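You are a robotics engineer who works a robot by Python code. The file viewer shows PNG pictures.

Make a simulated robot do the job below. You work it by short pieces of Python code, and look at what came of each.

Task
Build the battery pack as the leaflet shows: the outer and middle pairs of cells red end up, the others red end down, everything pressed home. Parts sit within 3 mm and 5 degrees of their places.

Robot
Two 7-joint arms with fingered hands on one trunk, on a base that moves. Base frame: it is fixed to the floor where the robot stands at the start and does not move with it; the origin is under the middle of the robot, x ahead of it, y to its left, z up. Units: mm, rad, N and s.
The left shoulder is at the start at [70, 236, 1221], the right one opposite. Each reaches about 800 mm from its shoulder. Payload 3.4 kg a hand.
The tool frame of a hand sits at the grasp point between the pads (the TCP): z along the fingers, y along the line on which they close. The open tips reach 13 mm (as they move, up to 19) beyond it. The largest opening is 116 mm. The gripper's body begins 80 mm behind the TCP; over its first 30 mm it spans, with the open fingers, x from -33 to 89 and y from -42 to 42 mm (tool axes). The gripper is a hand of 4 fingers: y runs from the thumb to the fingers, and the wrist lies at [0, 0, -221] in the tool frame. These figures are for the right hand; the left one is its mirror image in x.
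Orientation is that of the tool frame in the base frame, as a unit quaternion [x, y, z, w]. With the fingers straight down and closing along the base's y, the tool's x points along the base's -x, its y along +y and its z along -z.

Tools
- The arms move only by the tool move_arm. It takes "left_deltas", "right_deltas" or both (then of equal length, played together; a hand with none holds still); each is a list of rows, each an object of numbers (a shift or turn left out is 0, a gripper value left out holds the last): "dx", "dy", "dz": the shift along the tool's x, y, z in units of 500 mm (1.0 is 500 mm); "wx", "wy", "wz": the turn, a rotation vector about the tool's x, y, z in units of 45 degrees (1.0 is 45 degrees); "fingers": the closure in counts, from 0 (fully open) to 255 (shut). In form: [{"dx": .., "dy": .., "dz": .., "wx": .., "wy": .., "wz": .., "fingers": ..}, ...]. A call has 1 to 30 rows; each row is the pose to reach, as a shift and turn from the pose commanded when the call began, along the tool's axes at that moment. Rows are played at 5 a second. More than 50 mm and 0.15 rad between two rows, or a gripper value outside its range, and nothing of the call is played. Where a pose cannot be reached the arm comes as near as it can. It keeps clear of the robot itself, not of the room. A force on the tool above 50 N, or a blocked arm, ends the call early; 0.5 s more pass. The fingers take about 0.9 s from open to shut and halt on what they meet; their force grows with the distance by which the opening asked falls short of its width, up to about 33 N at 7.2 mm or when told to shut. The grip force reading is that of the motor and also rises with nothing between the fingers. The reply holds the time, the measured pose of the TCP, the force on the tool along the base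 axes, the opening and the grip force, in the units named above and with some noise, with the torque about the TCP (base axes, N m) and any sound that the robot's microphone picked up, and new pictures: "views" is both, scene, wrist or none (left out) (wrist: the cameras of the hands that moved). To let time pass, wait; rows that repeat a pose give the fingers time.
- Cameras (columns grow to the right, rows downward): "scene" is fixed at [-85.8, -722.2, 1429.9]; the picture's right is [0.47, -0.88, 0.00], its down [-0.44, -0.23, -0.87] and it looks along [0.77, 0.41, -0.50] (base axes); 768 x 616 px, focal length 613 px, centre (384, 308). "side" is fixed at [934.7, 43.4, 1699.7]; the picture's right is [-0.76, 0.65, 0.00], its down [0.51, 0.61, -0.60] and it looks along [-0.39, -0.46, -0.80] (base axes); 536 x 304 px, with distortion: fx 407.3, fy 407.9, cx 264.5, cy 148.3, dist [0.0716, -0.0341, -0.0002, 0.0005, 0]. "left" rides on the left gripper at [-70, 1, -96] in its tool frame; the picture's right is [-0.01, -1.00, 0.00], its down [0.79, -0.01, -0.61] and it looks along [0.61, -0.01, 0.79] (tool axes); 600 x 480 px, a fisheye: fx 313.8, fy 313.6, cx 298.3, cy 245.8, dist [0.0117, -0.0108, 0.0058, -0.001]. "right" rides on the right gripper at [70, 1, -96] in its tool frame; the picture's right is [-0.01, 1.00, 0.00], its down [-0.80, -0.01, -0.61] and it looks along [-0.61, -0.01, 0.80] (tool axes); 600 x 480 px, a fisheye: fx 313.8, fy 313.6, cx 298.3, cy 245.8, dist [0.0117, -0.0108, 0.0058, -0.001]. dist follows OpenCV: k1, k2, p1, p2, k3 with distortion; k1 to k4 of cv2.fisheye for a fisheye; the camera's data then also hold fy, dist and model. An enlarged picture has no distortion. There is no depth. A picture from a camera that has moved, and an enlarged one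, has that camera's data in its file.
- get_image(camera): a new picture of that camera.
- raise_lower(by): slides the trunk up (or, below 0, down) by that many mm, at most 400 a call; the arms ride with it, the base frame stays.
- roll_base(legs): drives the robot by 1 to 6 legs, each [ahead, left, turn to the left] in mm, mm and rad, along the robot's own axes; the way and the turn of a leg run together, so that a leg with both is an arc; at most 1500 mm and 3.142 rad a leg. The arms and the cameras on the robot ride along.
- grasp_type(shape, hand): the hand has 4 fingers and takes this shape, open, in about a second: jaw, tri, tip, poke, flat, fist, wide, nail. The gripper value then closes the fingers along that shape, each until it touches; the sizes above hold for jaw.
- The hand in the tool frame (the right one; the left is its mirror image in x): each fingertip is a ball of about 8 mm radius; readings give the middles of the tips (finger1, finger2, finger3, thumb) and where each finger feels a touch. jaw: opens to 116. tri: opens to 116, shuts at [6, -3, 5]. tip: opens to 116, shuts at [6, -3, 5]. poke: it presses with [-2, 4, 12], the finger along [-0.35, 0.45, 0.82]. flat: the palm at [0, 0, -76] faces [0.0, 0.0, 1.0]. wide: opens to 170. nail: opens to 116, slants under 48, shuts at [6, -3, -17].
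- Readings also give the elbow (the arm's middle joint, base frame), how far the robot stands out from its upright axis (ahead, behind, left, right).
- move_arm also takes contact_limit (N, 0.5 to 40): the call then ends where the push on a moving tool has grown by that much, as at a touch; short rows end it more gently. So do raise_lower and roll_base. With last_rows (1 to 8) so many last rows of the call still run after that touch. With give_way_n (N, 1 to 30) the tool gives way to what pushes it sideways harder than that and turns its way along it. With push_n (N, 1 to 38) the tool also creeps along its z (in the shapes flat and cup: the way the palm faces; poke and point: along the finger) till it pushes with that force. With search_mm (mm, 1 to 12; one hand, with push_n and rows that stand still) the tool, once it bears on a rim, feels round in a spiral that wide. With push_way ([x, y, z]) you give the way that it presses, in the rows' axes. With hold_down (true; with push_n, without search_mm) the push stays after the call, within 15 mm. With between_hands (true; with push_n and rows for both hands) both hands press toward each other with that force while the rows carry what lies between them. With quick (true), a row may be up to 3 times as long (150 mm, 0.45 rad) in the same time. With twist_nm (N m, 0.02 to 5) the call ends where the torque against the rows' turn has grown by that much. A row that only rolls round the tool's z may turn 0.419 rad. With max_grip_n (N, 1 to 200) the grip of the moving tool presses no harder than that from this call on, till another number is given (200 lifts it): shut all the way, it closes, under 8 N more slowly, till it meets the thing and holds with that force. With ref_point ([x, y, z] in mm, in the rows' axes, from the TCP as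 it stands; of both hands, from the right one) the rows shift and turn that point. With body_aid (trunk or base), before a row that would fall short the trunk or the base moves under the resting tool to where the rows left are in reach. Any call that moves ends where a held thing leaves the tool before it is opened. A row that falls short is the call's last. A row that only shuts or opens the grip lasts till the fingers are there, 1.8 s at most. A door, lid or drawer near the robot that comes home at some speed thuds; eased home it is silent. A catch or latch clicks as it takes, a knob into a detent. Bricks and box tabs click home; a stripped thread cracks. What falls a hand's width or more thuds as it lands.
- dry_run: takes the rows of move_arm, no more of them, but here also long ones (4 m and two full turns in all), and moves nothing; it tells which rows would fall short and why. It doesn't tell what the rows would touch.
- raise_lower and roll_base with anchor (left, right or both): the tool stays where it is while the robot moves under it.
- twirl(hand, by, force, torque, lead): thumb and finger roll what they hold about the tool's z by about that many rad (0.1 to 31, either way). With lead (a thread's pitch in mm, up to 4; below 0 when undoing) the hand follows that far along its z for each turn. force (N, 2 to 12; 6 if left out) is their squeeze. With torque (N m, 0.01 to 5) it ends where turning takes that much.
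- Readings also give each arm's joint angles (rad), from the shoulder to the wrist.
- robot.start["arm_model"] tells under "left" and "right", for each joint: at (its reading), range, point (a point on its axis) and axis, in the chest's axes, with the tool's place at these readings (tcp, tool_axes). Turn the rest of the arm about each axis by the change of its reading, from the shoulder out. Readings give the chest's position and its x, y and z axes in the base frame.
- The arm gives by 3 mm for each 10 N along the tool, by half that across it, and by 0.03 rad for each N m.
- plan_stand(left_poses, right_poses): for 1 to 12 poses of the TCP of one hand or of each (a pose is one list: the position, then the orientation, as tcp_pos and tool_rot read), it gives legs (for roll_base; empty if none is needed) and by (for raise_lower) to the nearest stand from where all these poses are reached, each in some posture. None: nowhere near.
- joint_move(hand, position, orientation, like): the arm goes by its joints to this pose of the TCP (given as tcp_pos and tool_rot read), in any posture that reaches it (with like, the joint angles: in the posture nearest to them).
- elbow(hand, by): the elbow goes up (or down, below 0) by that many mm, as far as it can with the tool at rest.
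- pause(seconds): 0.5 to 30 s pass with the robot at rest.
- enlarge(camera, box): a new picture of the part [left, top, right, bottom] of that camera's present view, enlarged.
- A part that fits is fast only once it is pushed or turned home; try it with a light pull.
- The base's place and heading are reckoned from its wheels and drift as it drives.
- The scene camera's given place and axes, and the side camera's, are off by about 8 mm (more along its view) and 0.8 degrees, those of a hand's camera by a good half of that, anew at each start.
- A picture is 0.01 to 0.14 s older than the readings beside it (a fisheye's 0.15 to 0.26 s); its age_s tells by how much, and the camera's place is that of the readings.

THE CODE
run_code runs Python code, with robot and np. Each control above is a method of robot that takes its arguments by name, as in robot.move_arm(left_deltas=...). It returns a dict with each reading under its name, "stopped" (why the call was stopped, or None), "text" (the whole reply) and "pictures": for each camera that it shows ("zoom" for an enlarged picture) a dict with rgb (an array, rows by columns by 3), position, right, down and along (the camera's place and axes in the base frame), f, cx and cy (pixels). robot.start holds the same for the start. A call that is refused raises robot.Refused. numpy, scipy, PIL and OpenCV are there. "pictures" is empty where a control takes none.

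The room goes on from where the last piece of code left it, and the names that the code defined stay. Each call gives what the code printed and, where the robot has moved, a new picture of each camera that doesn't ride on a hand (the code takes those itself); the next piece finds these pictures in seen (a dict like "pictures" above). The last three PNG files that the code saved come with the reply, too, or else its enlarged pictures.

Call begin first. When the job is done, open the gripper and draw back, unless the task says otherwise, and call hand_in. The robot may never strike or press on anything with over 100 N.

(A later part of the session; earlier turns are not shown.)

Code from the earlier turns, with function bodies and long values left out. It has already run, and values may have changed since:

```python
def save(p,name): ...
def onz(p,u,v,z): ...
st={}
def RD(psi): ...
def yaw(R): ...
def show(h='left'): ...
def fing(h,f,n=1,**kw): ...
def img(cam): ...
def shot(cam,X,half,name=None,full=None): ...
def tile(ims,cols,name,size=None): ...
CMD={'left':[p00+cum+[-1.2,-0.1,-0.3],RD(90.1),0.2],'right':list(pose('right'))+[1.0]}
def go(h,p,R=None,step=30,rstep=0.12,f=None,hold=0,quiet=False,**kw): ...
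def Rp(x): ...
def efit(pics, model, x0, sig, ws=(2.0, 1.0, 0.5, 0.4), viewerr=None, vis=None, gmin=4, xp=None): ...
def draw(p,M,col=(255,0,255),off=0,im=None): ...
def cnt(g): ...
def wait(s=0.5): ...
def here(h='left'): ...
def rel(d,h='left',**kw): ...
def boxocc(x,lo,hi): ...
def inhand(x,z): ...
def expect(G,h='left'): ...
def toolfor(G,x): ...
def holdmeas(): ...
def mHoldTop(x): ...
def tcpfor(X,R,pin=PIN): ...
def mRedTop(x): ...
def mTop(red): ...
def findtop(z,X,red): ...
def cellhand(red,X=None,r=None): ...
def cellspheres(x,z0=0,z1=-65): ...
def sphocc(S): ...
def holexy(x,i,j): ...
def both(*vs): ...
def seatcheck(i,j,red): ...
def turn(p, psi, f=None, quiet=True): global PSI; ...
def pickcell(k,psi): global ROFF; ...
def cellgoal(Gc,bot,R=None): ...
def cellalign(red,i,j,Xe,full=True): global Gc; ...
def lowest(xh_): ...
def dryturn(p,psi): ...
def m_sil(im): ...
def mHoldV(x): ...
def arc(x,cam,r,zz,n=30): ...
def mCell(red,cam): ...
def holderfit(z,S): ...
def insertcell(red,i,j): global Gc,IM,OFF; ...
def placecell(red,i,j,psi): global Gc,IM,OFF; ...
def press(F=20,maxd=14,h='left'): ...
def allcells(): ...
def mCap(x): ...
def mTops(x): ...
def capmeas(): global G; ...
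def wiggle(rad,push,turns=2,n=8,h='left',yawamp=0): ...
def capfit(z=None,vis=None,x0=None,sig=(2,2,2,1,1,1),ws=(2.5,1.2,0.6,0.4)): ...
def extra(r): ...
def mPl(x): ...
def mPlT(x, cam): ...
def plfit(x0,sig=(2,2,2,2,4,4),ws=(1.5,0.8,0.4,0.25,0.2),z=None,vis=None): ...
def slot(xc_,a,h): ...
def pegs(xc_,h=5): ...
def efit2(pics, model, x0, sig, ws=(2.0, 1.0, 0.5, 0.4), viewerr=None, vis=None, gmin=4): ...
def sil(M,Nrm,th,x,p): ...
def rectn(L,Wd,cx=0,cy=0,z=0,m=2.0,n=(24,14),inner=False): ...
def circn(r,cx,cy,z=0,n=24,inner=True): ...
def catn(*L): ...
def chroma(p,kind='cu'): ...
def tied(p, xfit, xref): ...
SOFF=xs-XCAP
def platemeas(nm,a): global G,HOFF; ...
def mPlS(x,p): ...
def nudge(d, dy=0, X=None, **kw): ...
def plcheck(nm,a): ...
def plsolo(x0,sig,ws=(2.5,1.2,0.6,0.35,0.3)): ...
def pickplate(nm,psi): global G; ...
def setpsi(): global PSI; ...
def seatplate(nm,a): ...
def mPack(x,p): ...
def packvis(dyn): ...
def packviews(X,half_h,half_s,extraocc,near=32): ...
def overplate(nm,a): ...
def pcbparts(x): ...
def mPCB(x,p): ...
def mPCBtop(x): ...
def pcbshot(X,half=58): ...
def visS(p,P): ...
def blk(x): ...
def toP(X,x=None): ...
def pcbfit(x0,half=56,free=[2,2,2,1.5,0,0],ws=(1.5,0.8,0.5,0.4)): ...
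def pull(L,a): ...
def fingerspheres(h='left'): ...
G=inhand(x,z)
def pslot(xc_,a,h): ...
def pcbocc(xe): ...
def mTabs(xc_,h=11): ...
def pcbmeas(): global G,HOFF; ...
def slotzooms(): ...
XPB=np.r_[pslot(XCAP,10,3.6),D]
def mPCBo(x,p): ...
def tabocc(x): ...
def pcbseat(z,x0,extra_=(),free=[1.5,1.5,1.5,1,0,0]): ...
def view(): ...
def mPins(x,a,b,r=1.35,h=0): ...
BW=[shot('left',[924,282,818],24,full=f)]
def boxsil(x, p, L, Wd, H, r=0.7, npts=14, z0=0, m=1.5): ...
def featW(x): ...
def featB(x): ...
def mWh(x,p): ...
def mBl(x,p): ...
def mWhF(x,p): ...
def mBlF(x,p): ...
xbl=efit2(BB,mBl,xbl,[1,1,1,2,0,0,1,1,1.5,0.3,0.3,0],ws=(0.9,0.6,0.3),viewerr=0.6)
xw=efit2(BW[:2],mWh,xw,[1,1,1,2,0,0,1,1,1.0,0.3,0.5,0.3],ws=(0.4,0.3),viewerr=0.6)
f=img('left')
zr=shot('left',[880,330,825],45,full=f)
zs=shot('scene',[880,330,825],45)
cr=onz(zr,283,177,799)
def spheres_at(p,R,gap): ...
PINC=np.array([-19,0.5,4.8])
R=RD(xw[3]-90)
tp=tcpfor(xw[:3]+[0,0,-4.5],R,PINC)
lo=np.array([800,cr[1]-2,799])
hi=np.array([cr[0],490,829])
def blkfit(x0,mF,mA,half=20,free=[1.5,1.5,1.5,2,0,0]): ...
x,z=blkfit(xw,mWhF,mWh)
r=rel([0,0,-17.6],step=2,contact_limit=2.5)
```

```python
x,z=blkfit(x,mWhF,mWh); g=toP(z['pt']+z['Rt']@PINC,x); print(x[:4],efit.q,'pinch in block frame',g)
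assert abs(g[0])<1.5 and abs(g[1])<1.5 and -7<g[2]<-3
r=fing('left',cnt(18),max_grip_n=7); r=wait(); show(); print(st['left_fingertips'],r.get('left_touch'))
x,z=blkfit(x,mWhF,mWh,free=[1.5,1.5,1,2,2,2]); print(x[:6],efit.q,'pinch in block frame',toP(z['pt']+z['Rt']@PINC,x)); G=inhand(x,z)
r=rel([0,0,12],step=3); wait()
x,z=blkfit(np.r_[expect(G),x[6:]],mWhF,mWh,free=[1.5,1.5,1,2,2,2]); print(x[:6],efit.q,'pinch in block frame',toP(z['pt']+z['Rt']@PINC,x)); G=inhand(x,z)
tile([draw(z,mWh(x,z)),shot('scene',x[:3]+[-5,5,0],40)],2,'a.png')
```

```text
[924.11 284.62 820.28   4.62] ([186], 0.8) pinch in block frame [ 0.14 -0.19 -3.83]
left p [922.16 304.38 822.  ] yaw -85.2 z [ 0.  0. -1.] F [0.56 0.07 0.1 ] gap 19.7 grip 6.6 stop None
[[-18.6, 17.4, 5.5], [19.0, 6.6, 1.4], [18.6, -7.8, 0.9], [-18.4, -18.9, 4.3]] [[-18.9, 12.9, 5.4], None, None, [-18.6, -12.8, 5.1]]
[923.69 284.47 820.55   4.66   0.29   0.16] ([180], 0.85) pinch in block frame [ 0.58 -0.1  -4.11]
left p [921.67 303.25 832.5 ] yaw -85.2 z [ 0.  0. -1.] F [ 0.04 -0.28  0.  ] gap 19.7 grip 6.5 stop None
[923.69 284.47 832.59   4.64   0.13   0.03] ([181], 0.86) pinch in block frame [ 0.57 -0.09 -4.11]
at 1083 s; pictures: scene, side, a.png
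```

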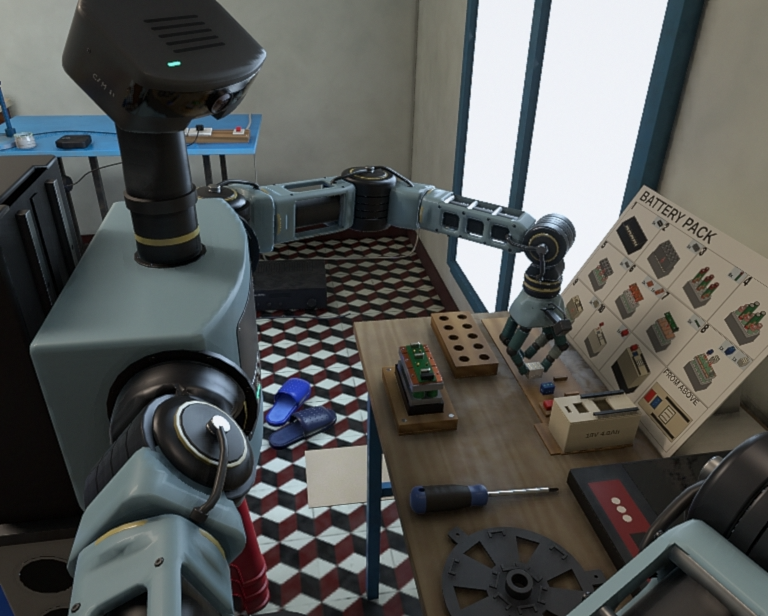

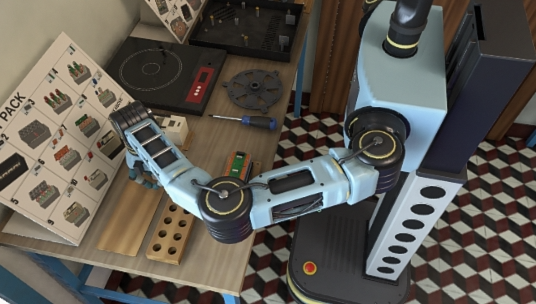

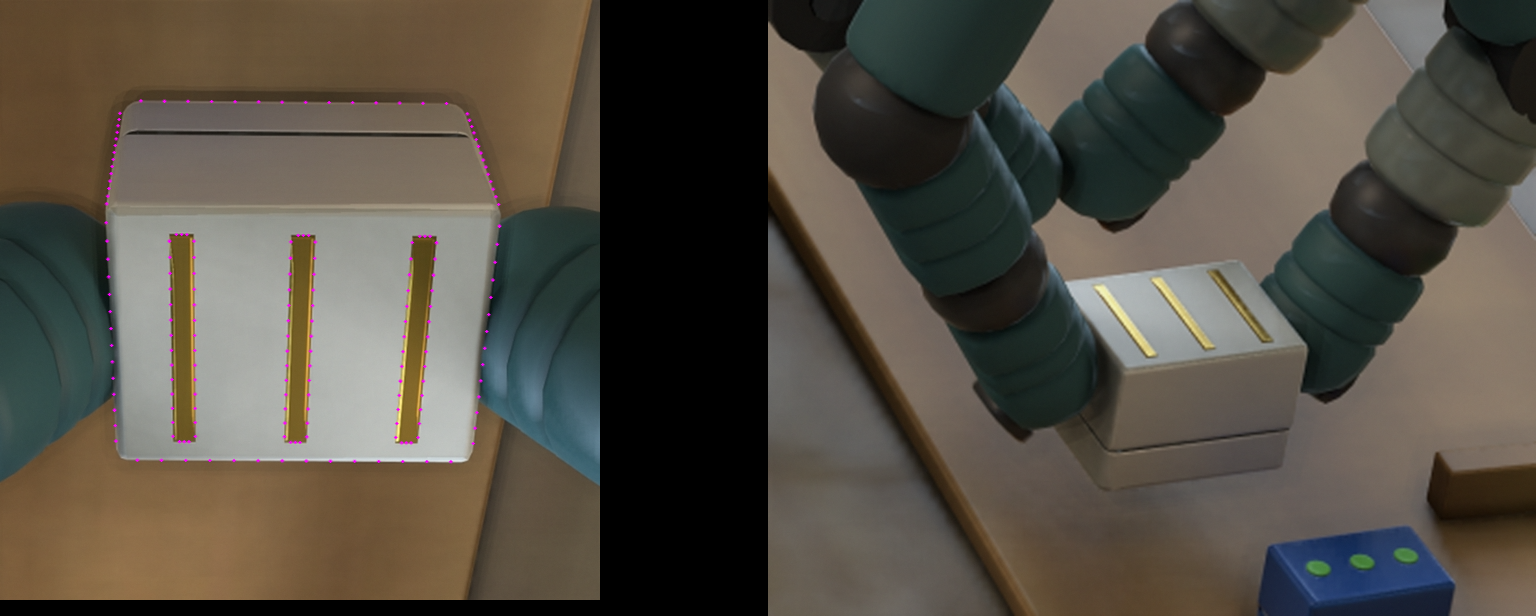

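```python
DW=xw[6:].copy(); DW[2]=18.9; DBl=xbl[6:].copy()
HB=np.array([0.,0,0]); SB=SOFF[:3].copy(); BOCC=[]
def btarget(a,H): return np.r_[XPB[:3]+Rp(XPB)@[a,0,H],XPB[3]-90,0,0]
def blkmeas(a,Dm,mA,show_=True):
    global G,HB,SB
    xe=np.r_[expect(G),Dm]; L,Wd,H=Dm[:3]
    f=img('left'); S=fingerspheres()
    zc=shot('left',XPB[:3]+Rp(XPB)@[-8,0,5],58,full=f); zh=shot('left',xe[:3]+[0,0,-H*0.6],24,full=f)
    zs=shot('scene',XPB[:3]+Rp(XPB)@[-8,0,12]+SB,48)
    out=[]
    for p,O,ms in((zc,HB,True),(zs,SB,False)):
        sh=O-HB; xo=xe.copy(); xo[:3]+=sh
        p['S']=[(c+sh,r) for c,r in S]; best=None
        for d in([(0,0),(1.2,0),(-1.2,0),(0,1.2),(0,-1.2)] if ms else [(0,0)]):
            x0=XPB.copy(); x0[:3]+=O+[d[0],d[1],0]
            oc=[boxocc(xo[:6],[-L/2-1,-Wd/2-1,-H-1],[L/2+1,Wd/2+1,1])]+[boxocc(np.r_[b[:3]+O,b[3:6]],[-b[6]/2-1,-b[7]/2-1,-b[8]],[b[6]/2+1,b[7]/2+1,1]) for b in BOCC]
            x=pcbseat(p,x0,oc,free=[1.5,1.5,1.0,0.5 if ms else 0,0,0]); sc=efit.q[0][0]*efit.q[1]
            if best is None or sc>best[0]: best=(sc,x,efit.q)
        out.append(best)
    xh,xs=out[0][1],out[1][1]; HB=xh[:3]-XPB[:3]; SB=xs[:3]-XPB[:3]
    zh=tied(zh,xh,XPB); zs2=tied(shot('scene',xe[:3]-HB+SB+[0,0,-H*0.6],24),xs,XPB)
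    xe[:3]-=HB; v=sphocc([(c-HB,r) for c,r in S])
    x=efit2([zh],mA,xe,[1.5,1.5,0.7,2,2,2]+[0]*6,ws=(1.2,0.7,0.45,0.3),vis=v,gmin=3); x1=x.copy()
    x=efit2([zh,zs2],mA,x,[1.5,1.5,1.5,2,2,2]+[0]*6,ws=(1.0,0.6,0.45,0.3),vis=v,gmin=3)
    xw_=x1.copy(); xw_[:3]+=HB; G=(CMD['left'][1].T@(xw_[:3]-here()),CMD['left'][1].T@Rp(xw_))
    tg=btarget(a,0); bot=lambda x:x[:3]+Rp(x)@[0,0,-H]
    e=tg[:3]-bot(x); dy=(tg[3]-x[3]+90)%180-90
    print('err',e,'hand only',tg[:3]-bot(x1),'dyaw %.2f'%dy,'tilt',x[4:6],efit.q,out[0][2],out[1][2],'HB',HB,'SB',SB)
    b=5 if a>0 else 7
    ims=[draw(p,mPins(XPB,a,b),(0,255,255),im=draw(p,mPCBo(XPB,p),(255,255,0),im=draw(p,mA(x,p)))) for p in(zh,zs2)]
    blkmeas.dbg=[draw(zc,mPCBo(xh,zc)),draw(zs,mPCBo(xs,zs))]
    return x,e,dy,ims
def overblock(a,Dm,h=17):
    tg=btarget(a,Dm[2]+h); tg[:3]+=HB; p,R=toolfor(G,tg); R=RD(yaw(R)); p=tg[:3]-R@G[0]
    r=go('left',here()+[-8,0,45],step=10,quiet=True); assert not r['stopped']
    r=go('left',[810,p[1],p[2]+10],R,step=15,rstep=0.05,quiet=True); assert not r['stopped']
    r=go('left',p+[0,0,8],R,step=12,quiet=True); assert not r['stopped']
    go('left',p,R,step=3); setpsi(); wait()
overblock(-20,DW)
x,e,dy,ims=blkmeas(-20,DW,mWh); x,e,dy,ims=blkmeas(-20,DW,mWh)
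tile(blkmeas.dbg,2,'a.png'); tile(ims,2,'b.png')
```

```text
left p [721.03 266.06 914.8 ] yaw -89.0 z [-0.  0. -1.] F [-0.05 -0.72 -0.5 ] gap 20.1 grip 7.4 stop None
err [  0.84  -0.43 -15.39] hand only [  0.65  -0.38 -15.39] dyaw 0.12 tilt [0.13 0.46] ([182, 160], 0.63) ([72], 0.93) ([81], 0.89) HB [ 0.41 -0.45  1.72] SB [-0.47 -3.96  1.28]
err [  0.86  -0.4  -15.32] hand only [  0.64  -0.38 -15.35] dyaw 0.10 tilt [-0.07  0.51] ([182, 151], 0.65) ([73], 0.93) ([73], 0.92) HB [ 0.41 -0.46  1.77] SB [-0.19 -3.09  0.62]
at 1090 s; pictures: scene, side, a.png, b.png
```

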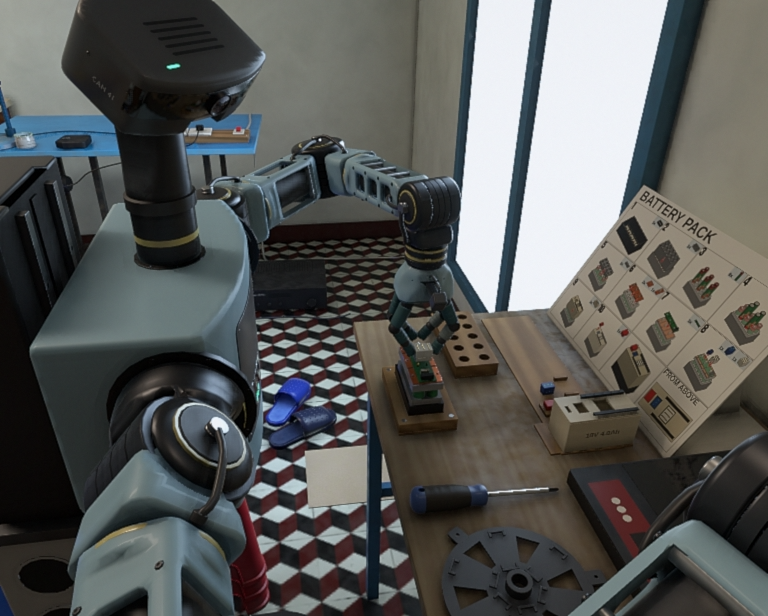

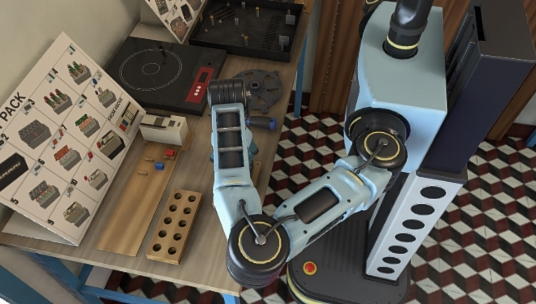

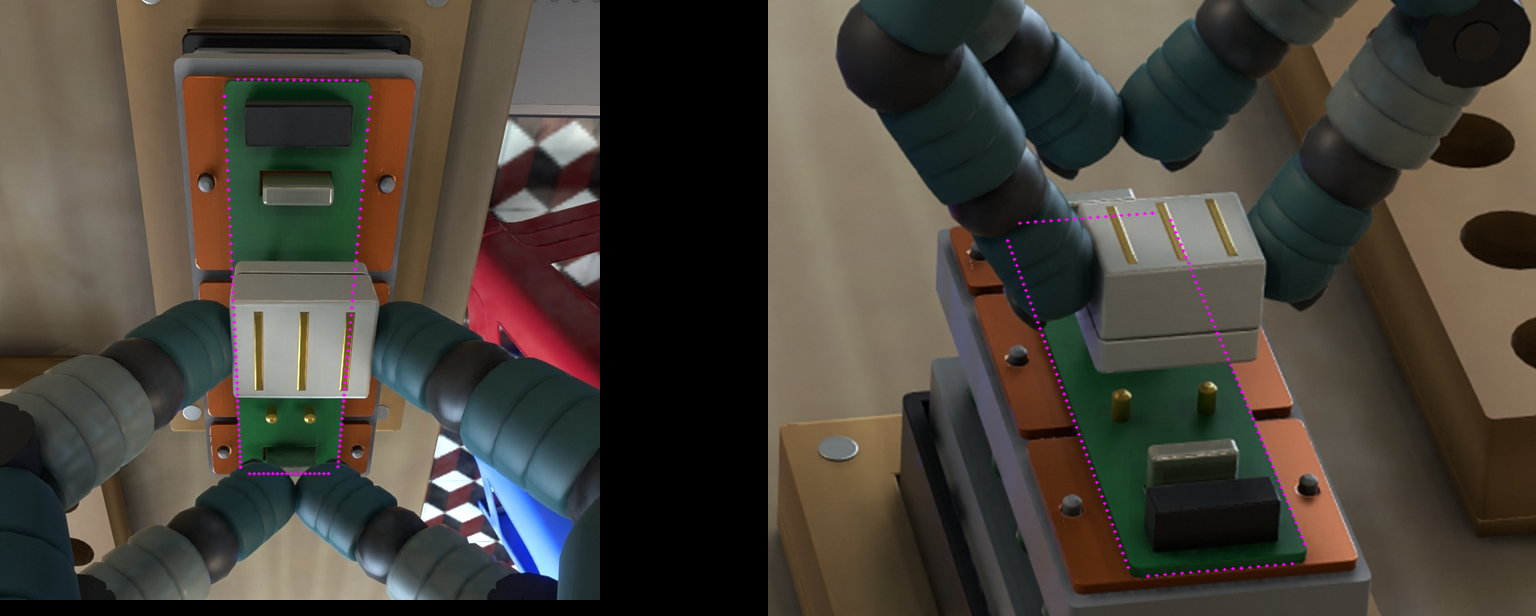

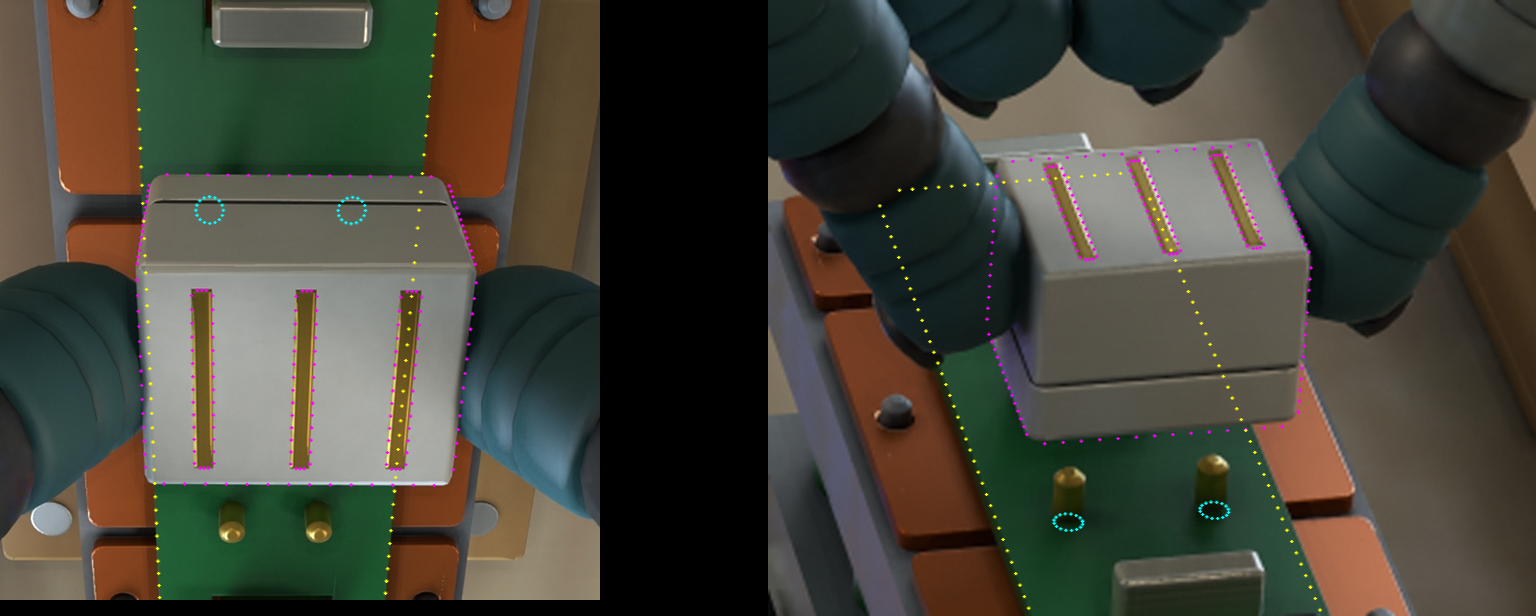

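```python
nudge([0.7,-0.4,e[2]+7.5],0,step=2); wait()
x,e,dy,ims=blkmeas(-20,DW,mWh); tile(ims,2,'a.png')
assert np.linalg.norm(e[:2])<0.9
r=rel([0.6*e[0],0.6*e[1],-2],step=2,quiet=True)
r=rel([0,0,-8.5],step=1,contact_limit=4); wait()
x,e,dy,ims=blkmeas(-20,DW,mWh); tile(ims,2,'b.png')
```

```text
err [-0.05 -0.4  -8.56] hand only [-0.25 -0.36 -8.71] dyaw 0.09 tilt [-0.18  0.51] ([181, 147], 0.62) ([68], 0.93) ([62], 0.94) HB [ 0.19 -0.78  0.53] SB [-0.17 -2.97  0.53]
left p [723.29 264.08 897.7 ] yaw -89.0 z [-0.  0. -1.] F [-0.13 -0.66  1.8 ] gap 20.1 grip 7.1 stop None
   >> heard: snap
err [ 0.15 -0.61  0.33] hand only [ 0.   -0.58  0.2 ] dyaw 0.01 tilt [-0.25  0.2 ] ([182, 152], 0.65) ([65], 0.82) ([52], 0.79) HB [ 0.39 -1.23 -0.63] SB [-0.08 -3.43  0.81]
at 1095 s; pictures: scene, side, a.png, b.png
```

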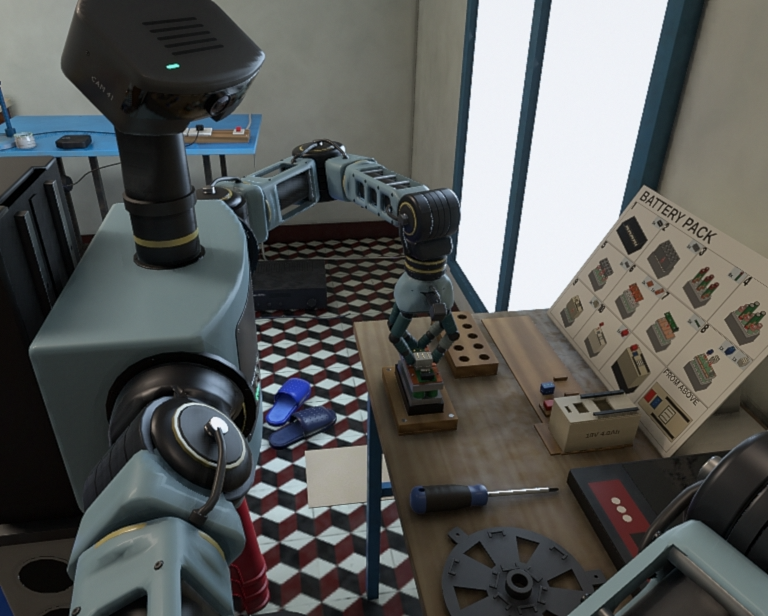

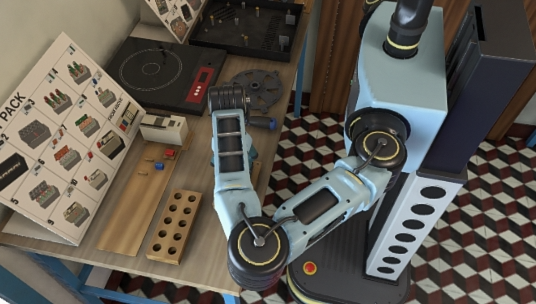

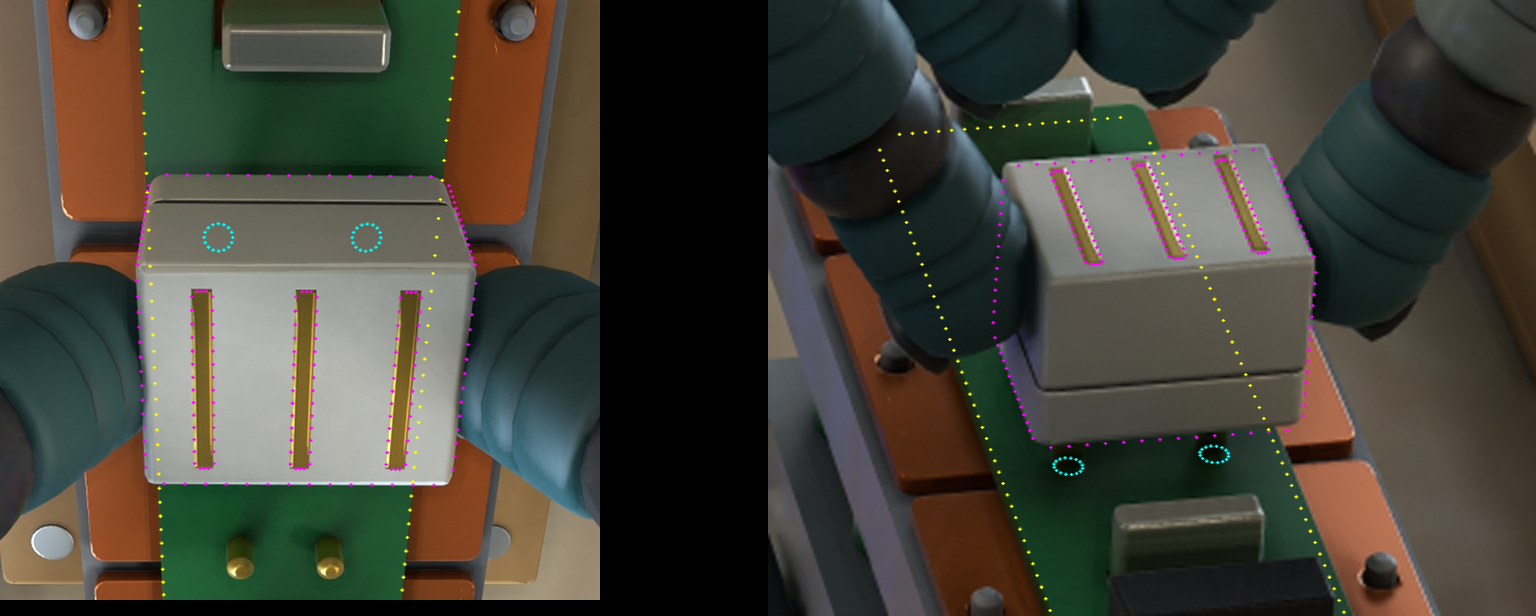

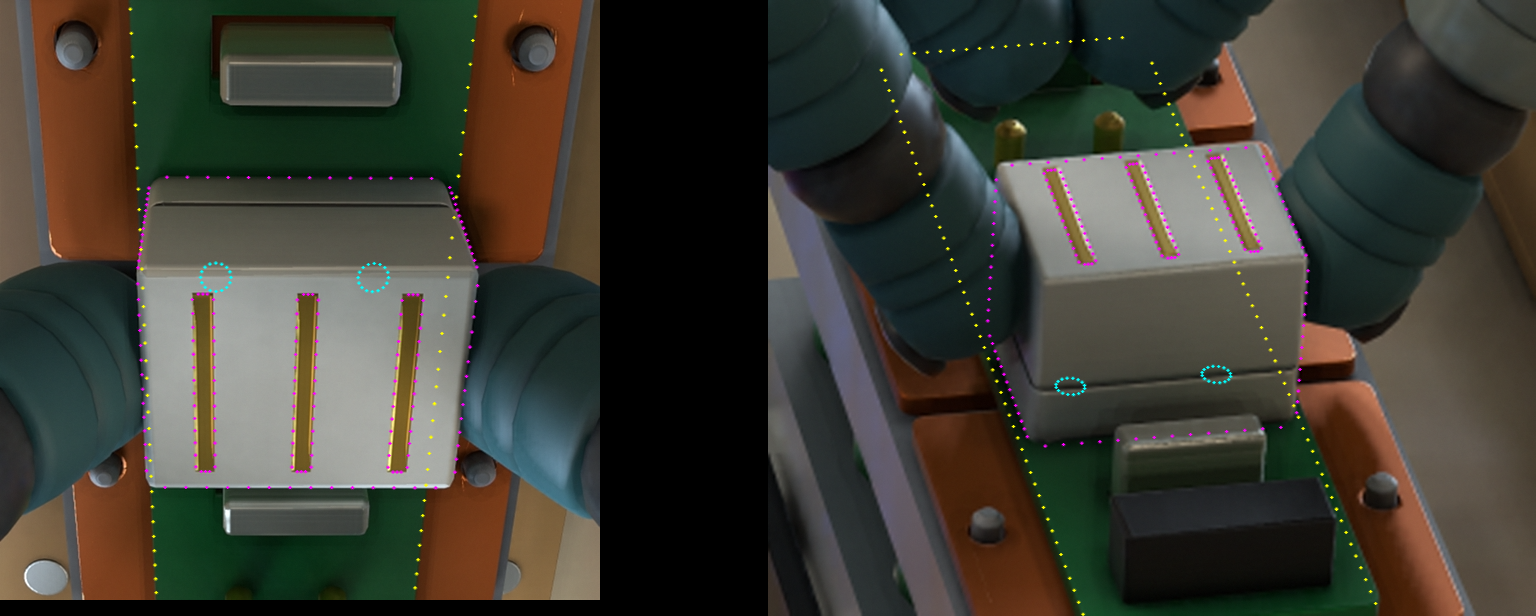

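```python
fing('left',cnt(32),max_grip_n=200); rel([0,0,22],step=4,quiet=True)
fing('left',255); press(11,maxd=10)
BOCC.append(np.r_[btarget(-20,DW[2]),DW[:3]])
rel([0,0,15],step=5,quiet=True,f=cnt(40)); wait()
zs=shot('scene',XPB[:3]+Rp(XPB)@[-15,0,8]+SB,30)
R=RD(xbl[3]-90); tp=tcpfor(xbl[:3]+[0,0,-4],R,PINC)
go('left',[830,tp[1],925],R,step=20,rstep=0.05,quiet=True)
go('left',tp+[0,0,40],R,step=15,quiet=True); go('left',tp+[0,0,17],R,step=4,f=cnt(27)); setpsi(); wait()
x,z=blkfit(xbl,mBlF,mBl); print(x[:4],efit.q,'pinch in block frame',toP(z['pt']+z['Rt']@PINC,x))
tile([draw(z,mBl(x,z)),shot('scene',x[:3]+[0,15,10],55)],2,'a.png'); save(zs,'b.png')
```

```text
>> stopped in row 6 (left hand): the force on the tool changed by as much as was asked; the commanded pose now lies on the row's line, as far along as th
  touch at 913.2 [(np.float64(-0.1), 3.0), (np.float64(-0.2), 5.4), (np.float64(-0.2), 10.5), (np.float64(-0.4), 12.9)]
left p [935.75 271.45 835.8 ] yaw -85.1 z [ 0. -0. -1.] F [-0.3  0.1  0.6] gap 27.1 grip 0.2 stop None
[936.4  251.   816.49   5.12] ([144], 0.9) pinch in block frame [ 0.64  0.98 14.79]
at 1113 s; pictures: scene, side, a.png, b.png
```

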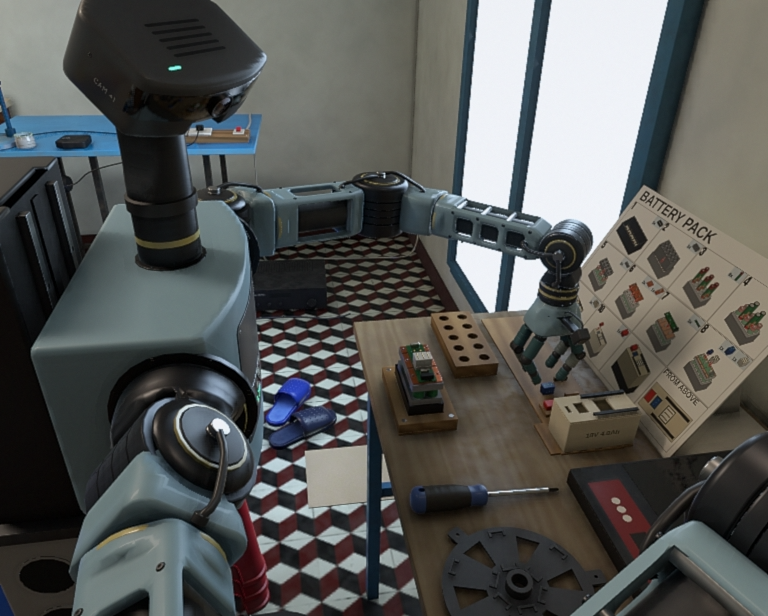

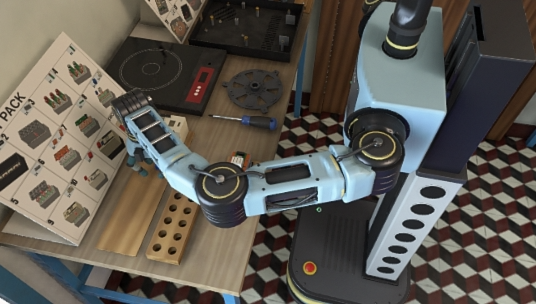

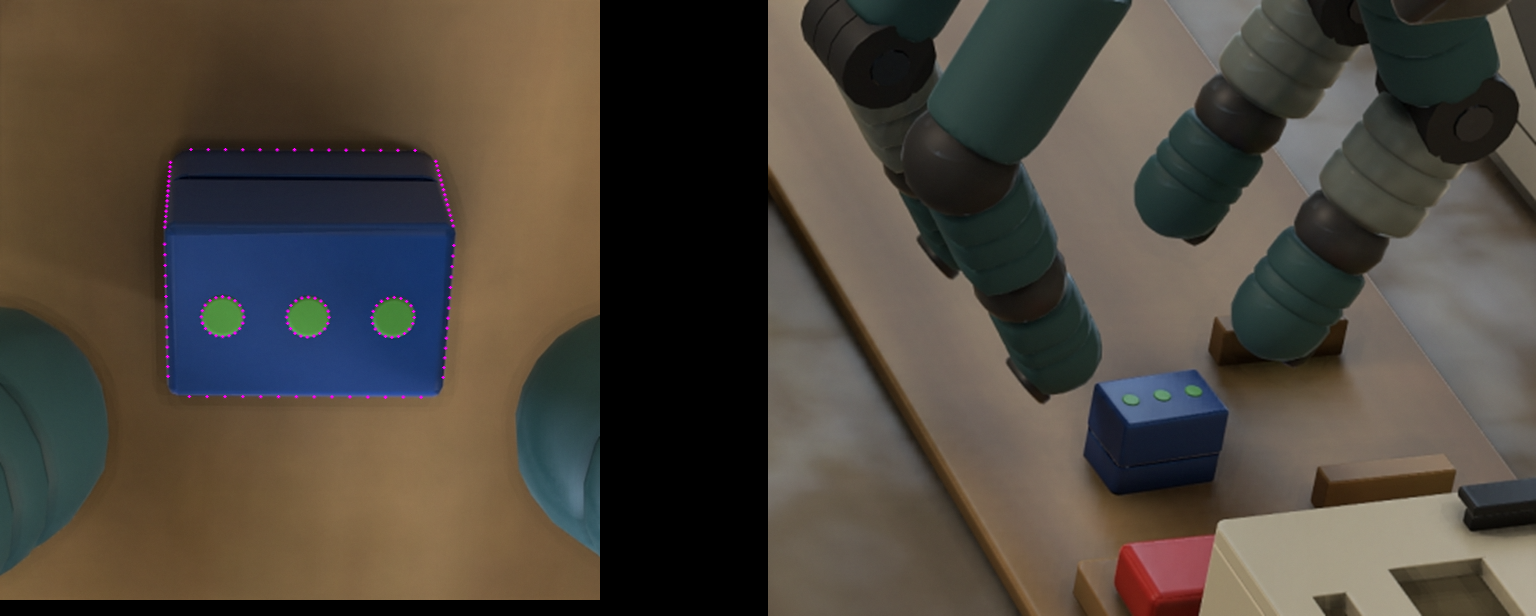

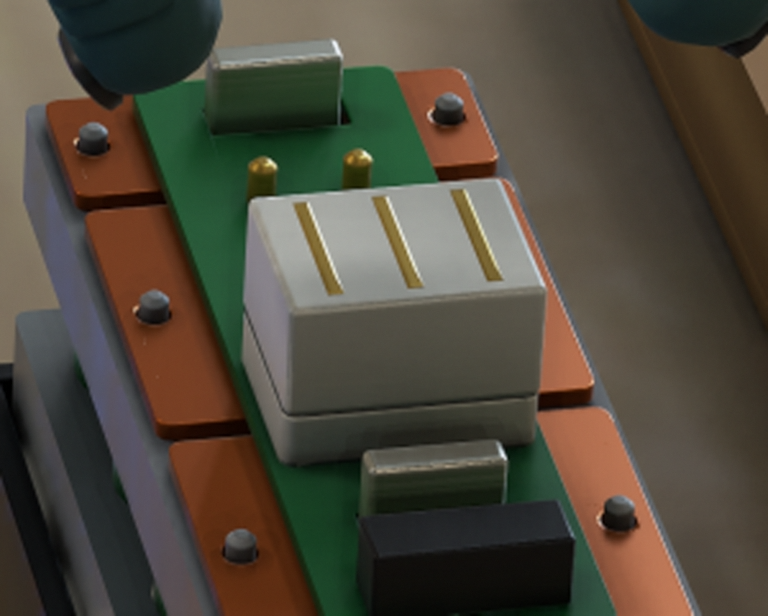

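```python
tp=tcpfor(x[:3]+[0,0,-4.2],R,PINC)
go('left',tp+[0,0,14],step=3,quiet=True)
r=go('left',tp,step=2,contact_limit=2.5); assert not r['stopped']; wait()
x,z=blkfit(x,mBlF,mBl); g=toP(z['pt']+z['Rt']@PINC,x); print(x[:4],efit.q,'pinch in block frame',g)
assert abs(g[0])<1.5 and abs(g[1])<1.5 and -6<g[2]<-2.8
r=fing('left',cnt(12),max_grip_n=7); r=wait(); show(); print(st['left_fingertips'],r.get('left_touch'))
x,z=blkfit(x,mBlF,mBl,free=[1.5,1.5,1,2,2,2]); print(x[:6],efit.q,'pinch in block frame',toP(z['pt']+z['Rt']@PINC,x)); G=inhand(x,z)
r=rel([0,0,12],step=3); wait()
x,z=blkfit(np.r_[expect(G),x[6:]],mBlF,mBl,free=[1.5,1.5,1,2,2,2]); print(x[:6],efit.q,'pinch in block frame',toP(z['pt']+z['Rt']@PINC,x)); G=inhand(x,z)
tile([draw(z,mBl(x,z)),shot('scene',x[:3]+[-5,5,0],40)],2,'a.png')
```

```text
left p [934.23 269.47 818.7 ] yaw -84.9 z [ 0. -0. -1.] F [ 0.4 -0.3  1.2] gap 27.1 grip 0.1 stop None
[937.03 251.52 816.17   4.84] ([144], 0.96) pinch in block frame [-0.68 -0.49 -3.83]
left p [934.   270.15 818.3 ] yaw -84.9 z [ 0. -0. -1.] F [-0.32  0.24  0.4 ] gap 16.3 grip 7.7 stop None
[[-18.9, 15.7, 3.4], [18.8, 6.3, 0.8], [19.2, -7.9, 0.9], [-18.9, -15.9, 4.1]] [[-18.6, 9.9, 4.9], None, None, [-19.9, -9.8, 3.6]]
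[935.9  251.27 816.86   5.07  -0.08  -0.51] ([135], 0.88) pinch in block frame [ 0.46 -0.32 -4.53]
left p [934.98 270.28 830.1 ] yaw -84.9 z [ 0.01 -0.   -1.  ] F [ 0.94 -0.09 -0.4 ] gap 16.1 grip 7.1 stop None
[935.91 251.27 828.83   5.11   0.84  -0.44] ([135], 0.87) pinch in block frame [ 0.45 -0.39 -4.5 ]
at 1120 s; pictures: scene, side, a.png
```

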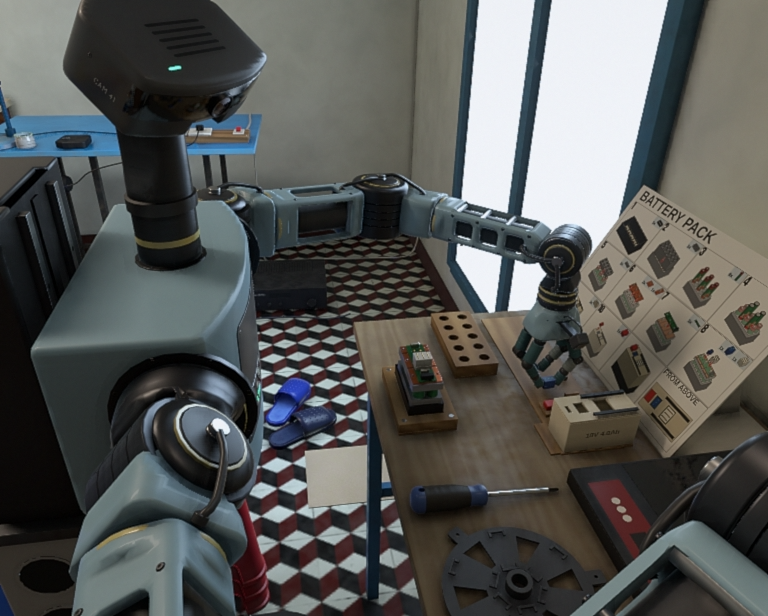

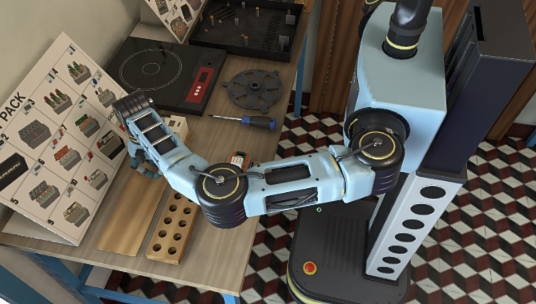

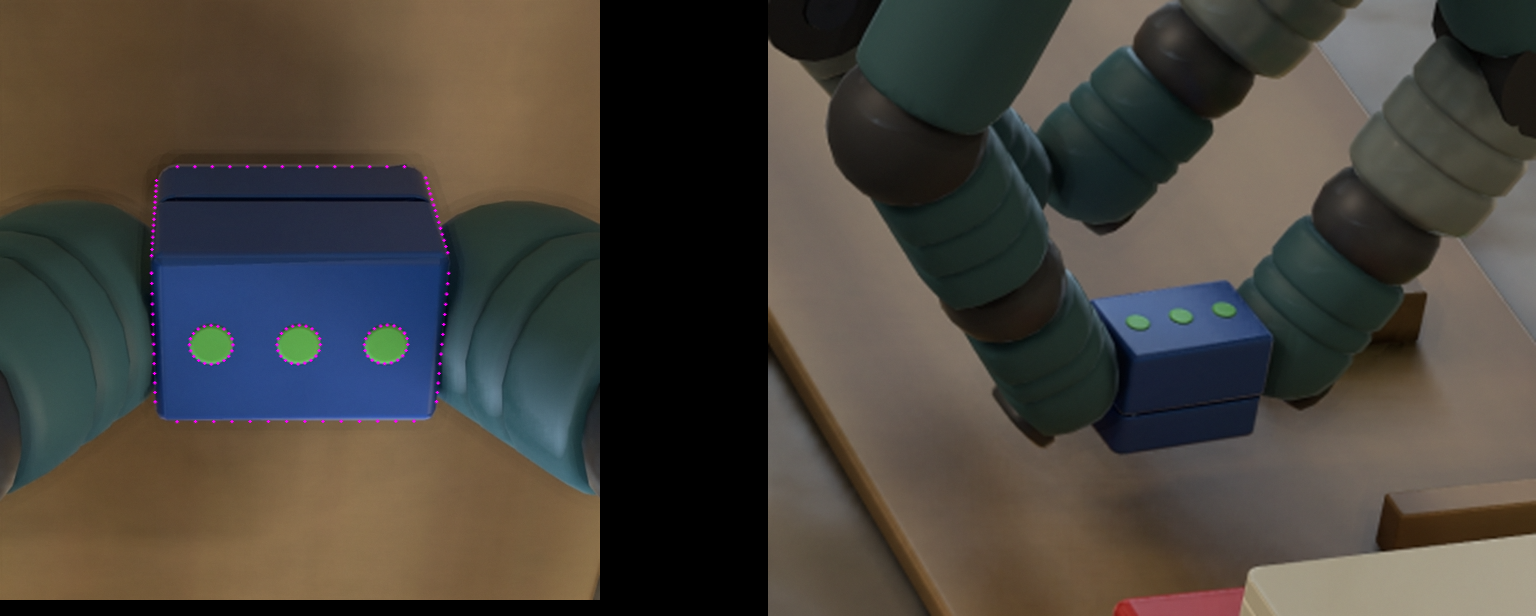

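```python
HB=np.array([0.4,-0.7,0.6])
overblock(15,DBl,h=18)
x,e,dy,ims=blkmeas(15,DBl,mBl); x,e,dy,ims=blkmeas(15,DBl,mBl)
tile(blkmeas.dbg,2,'a.png')
nudge([e[0]-0.15,e[1]+0.25,e[2]+7.5],dy if abs(dy)>0.8 else 0,x[:3]+HB,step=2); wait()
x,e,dy,ims=blkmeas(15,DBl,mBl); tile(ims,2,'b.png')
```

```text
left p [721.61 298.6  912.6 ] yaw -89.2 z [ 0.  0. -1.] F [-0.92 -0.05 -0.3 ] gap 16.1 grip 7.2 stop None
err [ -0.11   1.06 -18.71] hand only [ -0.69   0.75 -17.92] dyaw -0.57 tilt [0.56 1.18] ([134, 105], 0.51) ([68], 0.96) ([82], 0.87) HB [-0.1   0.1   0.55] SB [-0.18 -3.27  0.78]
err [ -0.16   1.06 -18.69] hand only [ -0.7    0.76 -17.92] dyaw -0.40 tilt [0.56 1.02] ([134, 106], 0.52) ([69], 0.96) ([84], 0.86) HB [-0.1   0.11  0.57] SB [-0.18 -3.24  0.76]
err [ 0.08 -0.68 -7.75] hand only [-0.19 -0.89 -7.27] dyaw -0.07 tilt [ 0.34 -0.04] ([139, 114], 0.75) ([64], 0.92) ([72], 0.82) HB [ 0.07 -0.26  0.09] SB [-0.29 -3.64  1.06]
at 1129 s; pictures: scene, side, a.png, b.png
```

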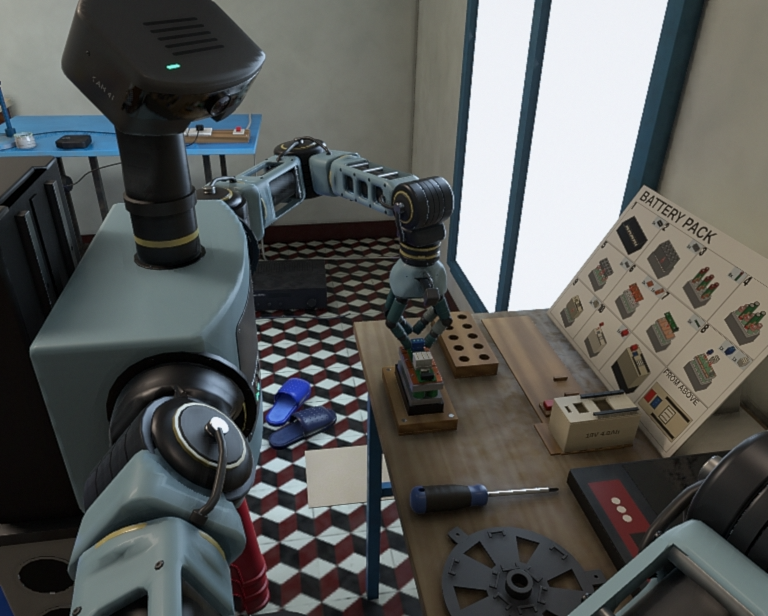

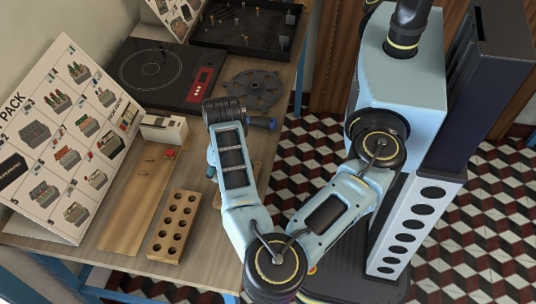

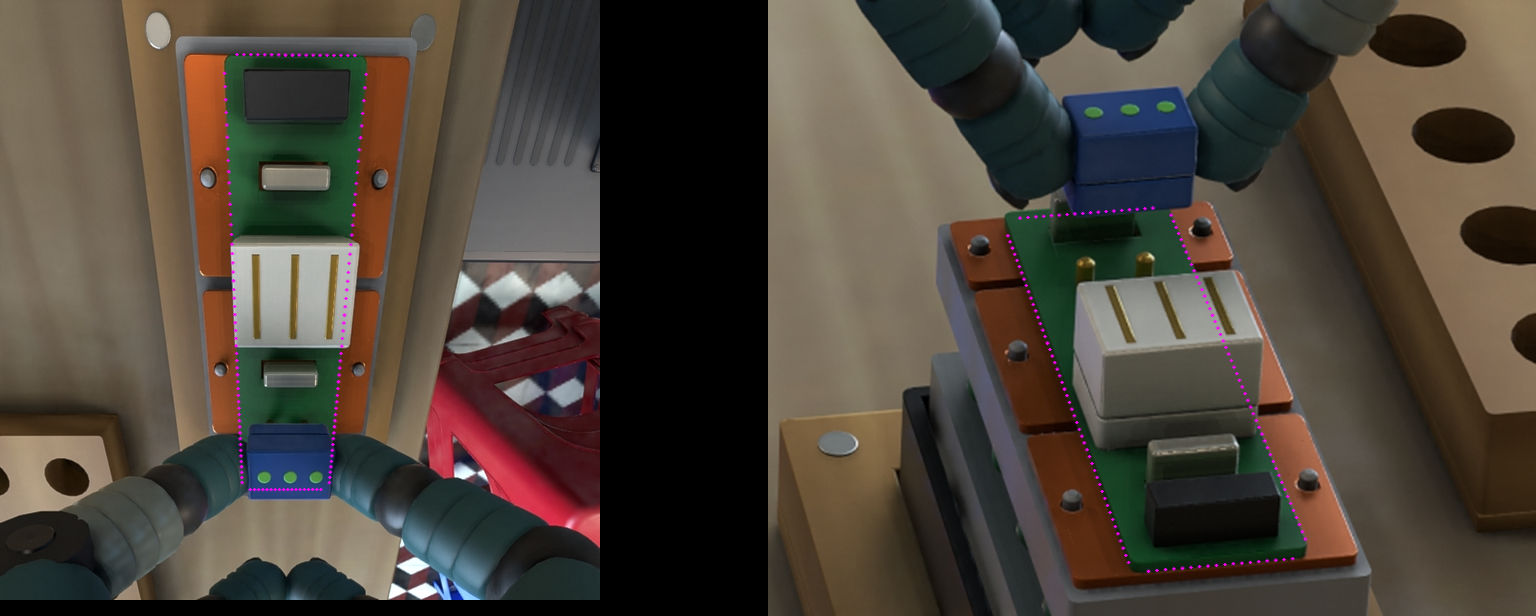

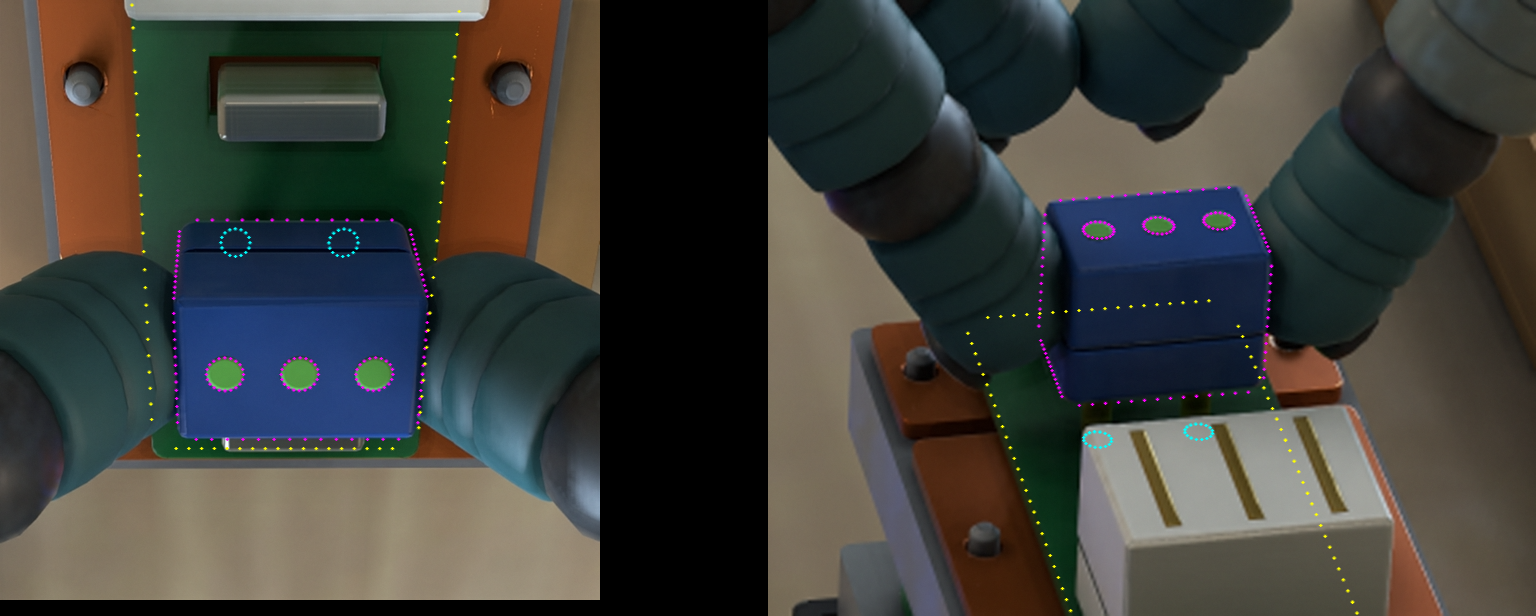

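```python
r=rel([0,0,-10],step=1,contact_limit=4); wait()
x,e,dy,ims=blkmeas(15,DBl,mBl); tile(ims,2,'b.png')
```

```text
>> heard: snap
left p [721.4  301.28 893.4 ] yaw -89.2 z [ 0.  0. -1.] F [-0.16  0.12  3.  ] gap 16.1 grip 7.0 stop None
err [ 0.3  -0.3  -0.33] hand only [-0.   -0.91  1.13] dyaw 0.15 tilt [0.26 0.27] ([133, 103], 0.58) ([66], 0.82) ([60], 0.77) HB [ 0.13 -0.36 -0.87] SB [-0.23 -4.03  1.38]
at 1132 s; pictures: scene, side, b.png
```

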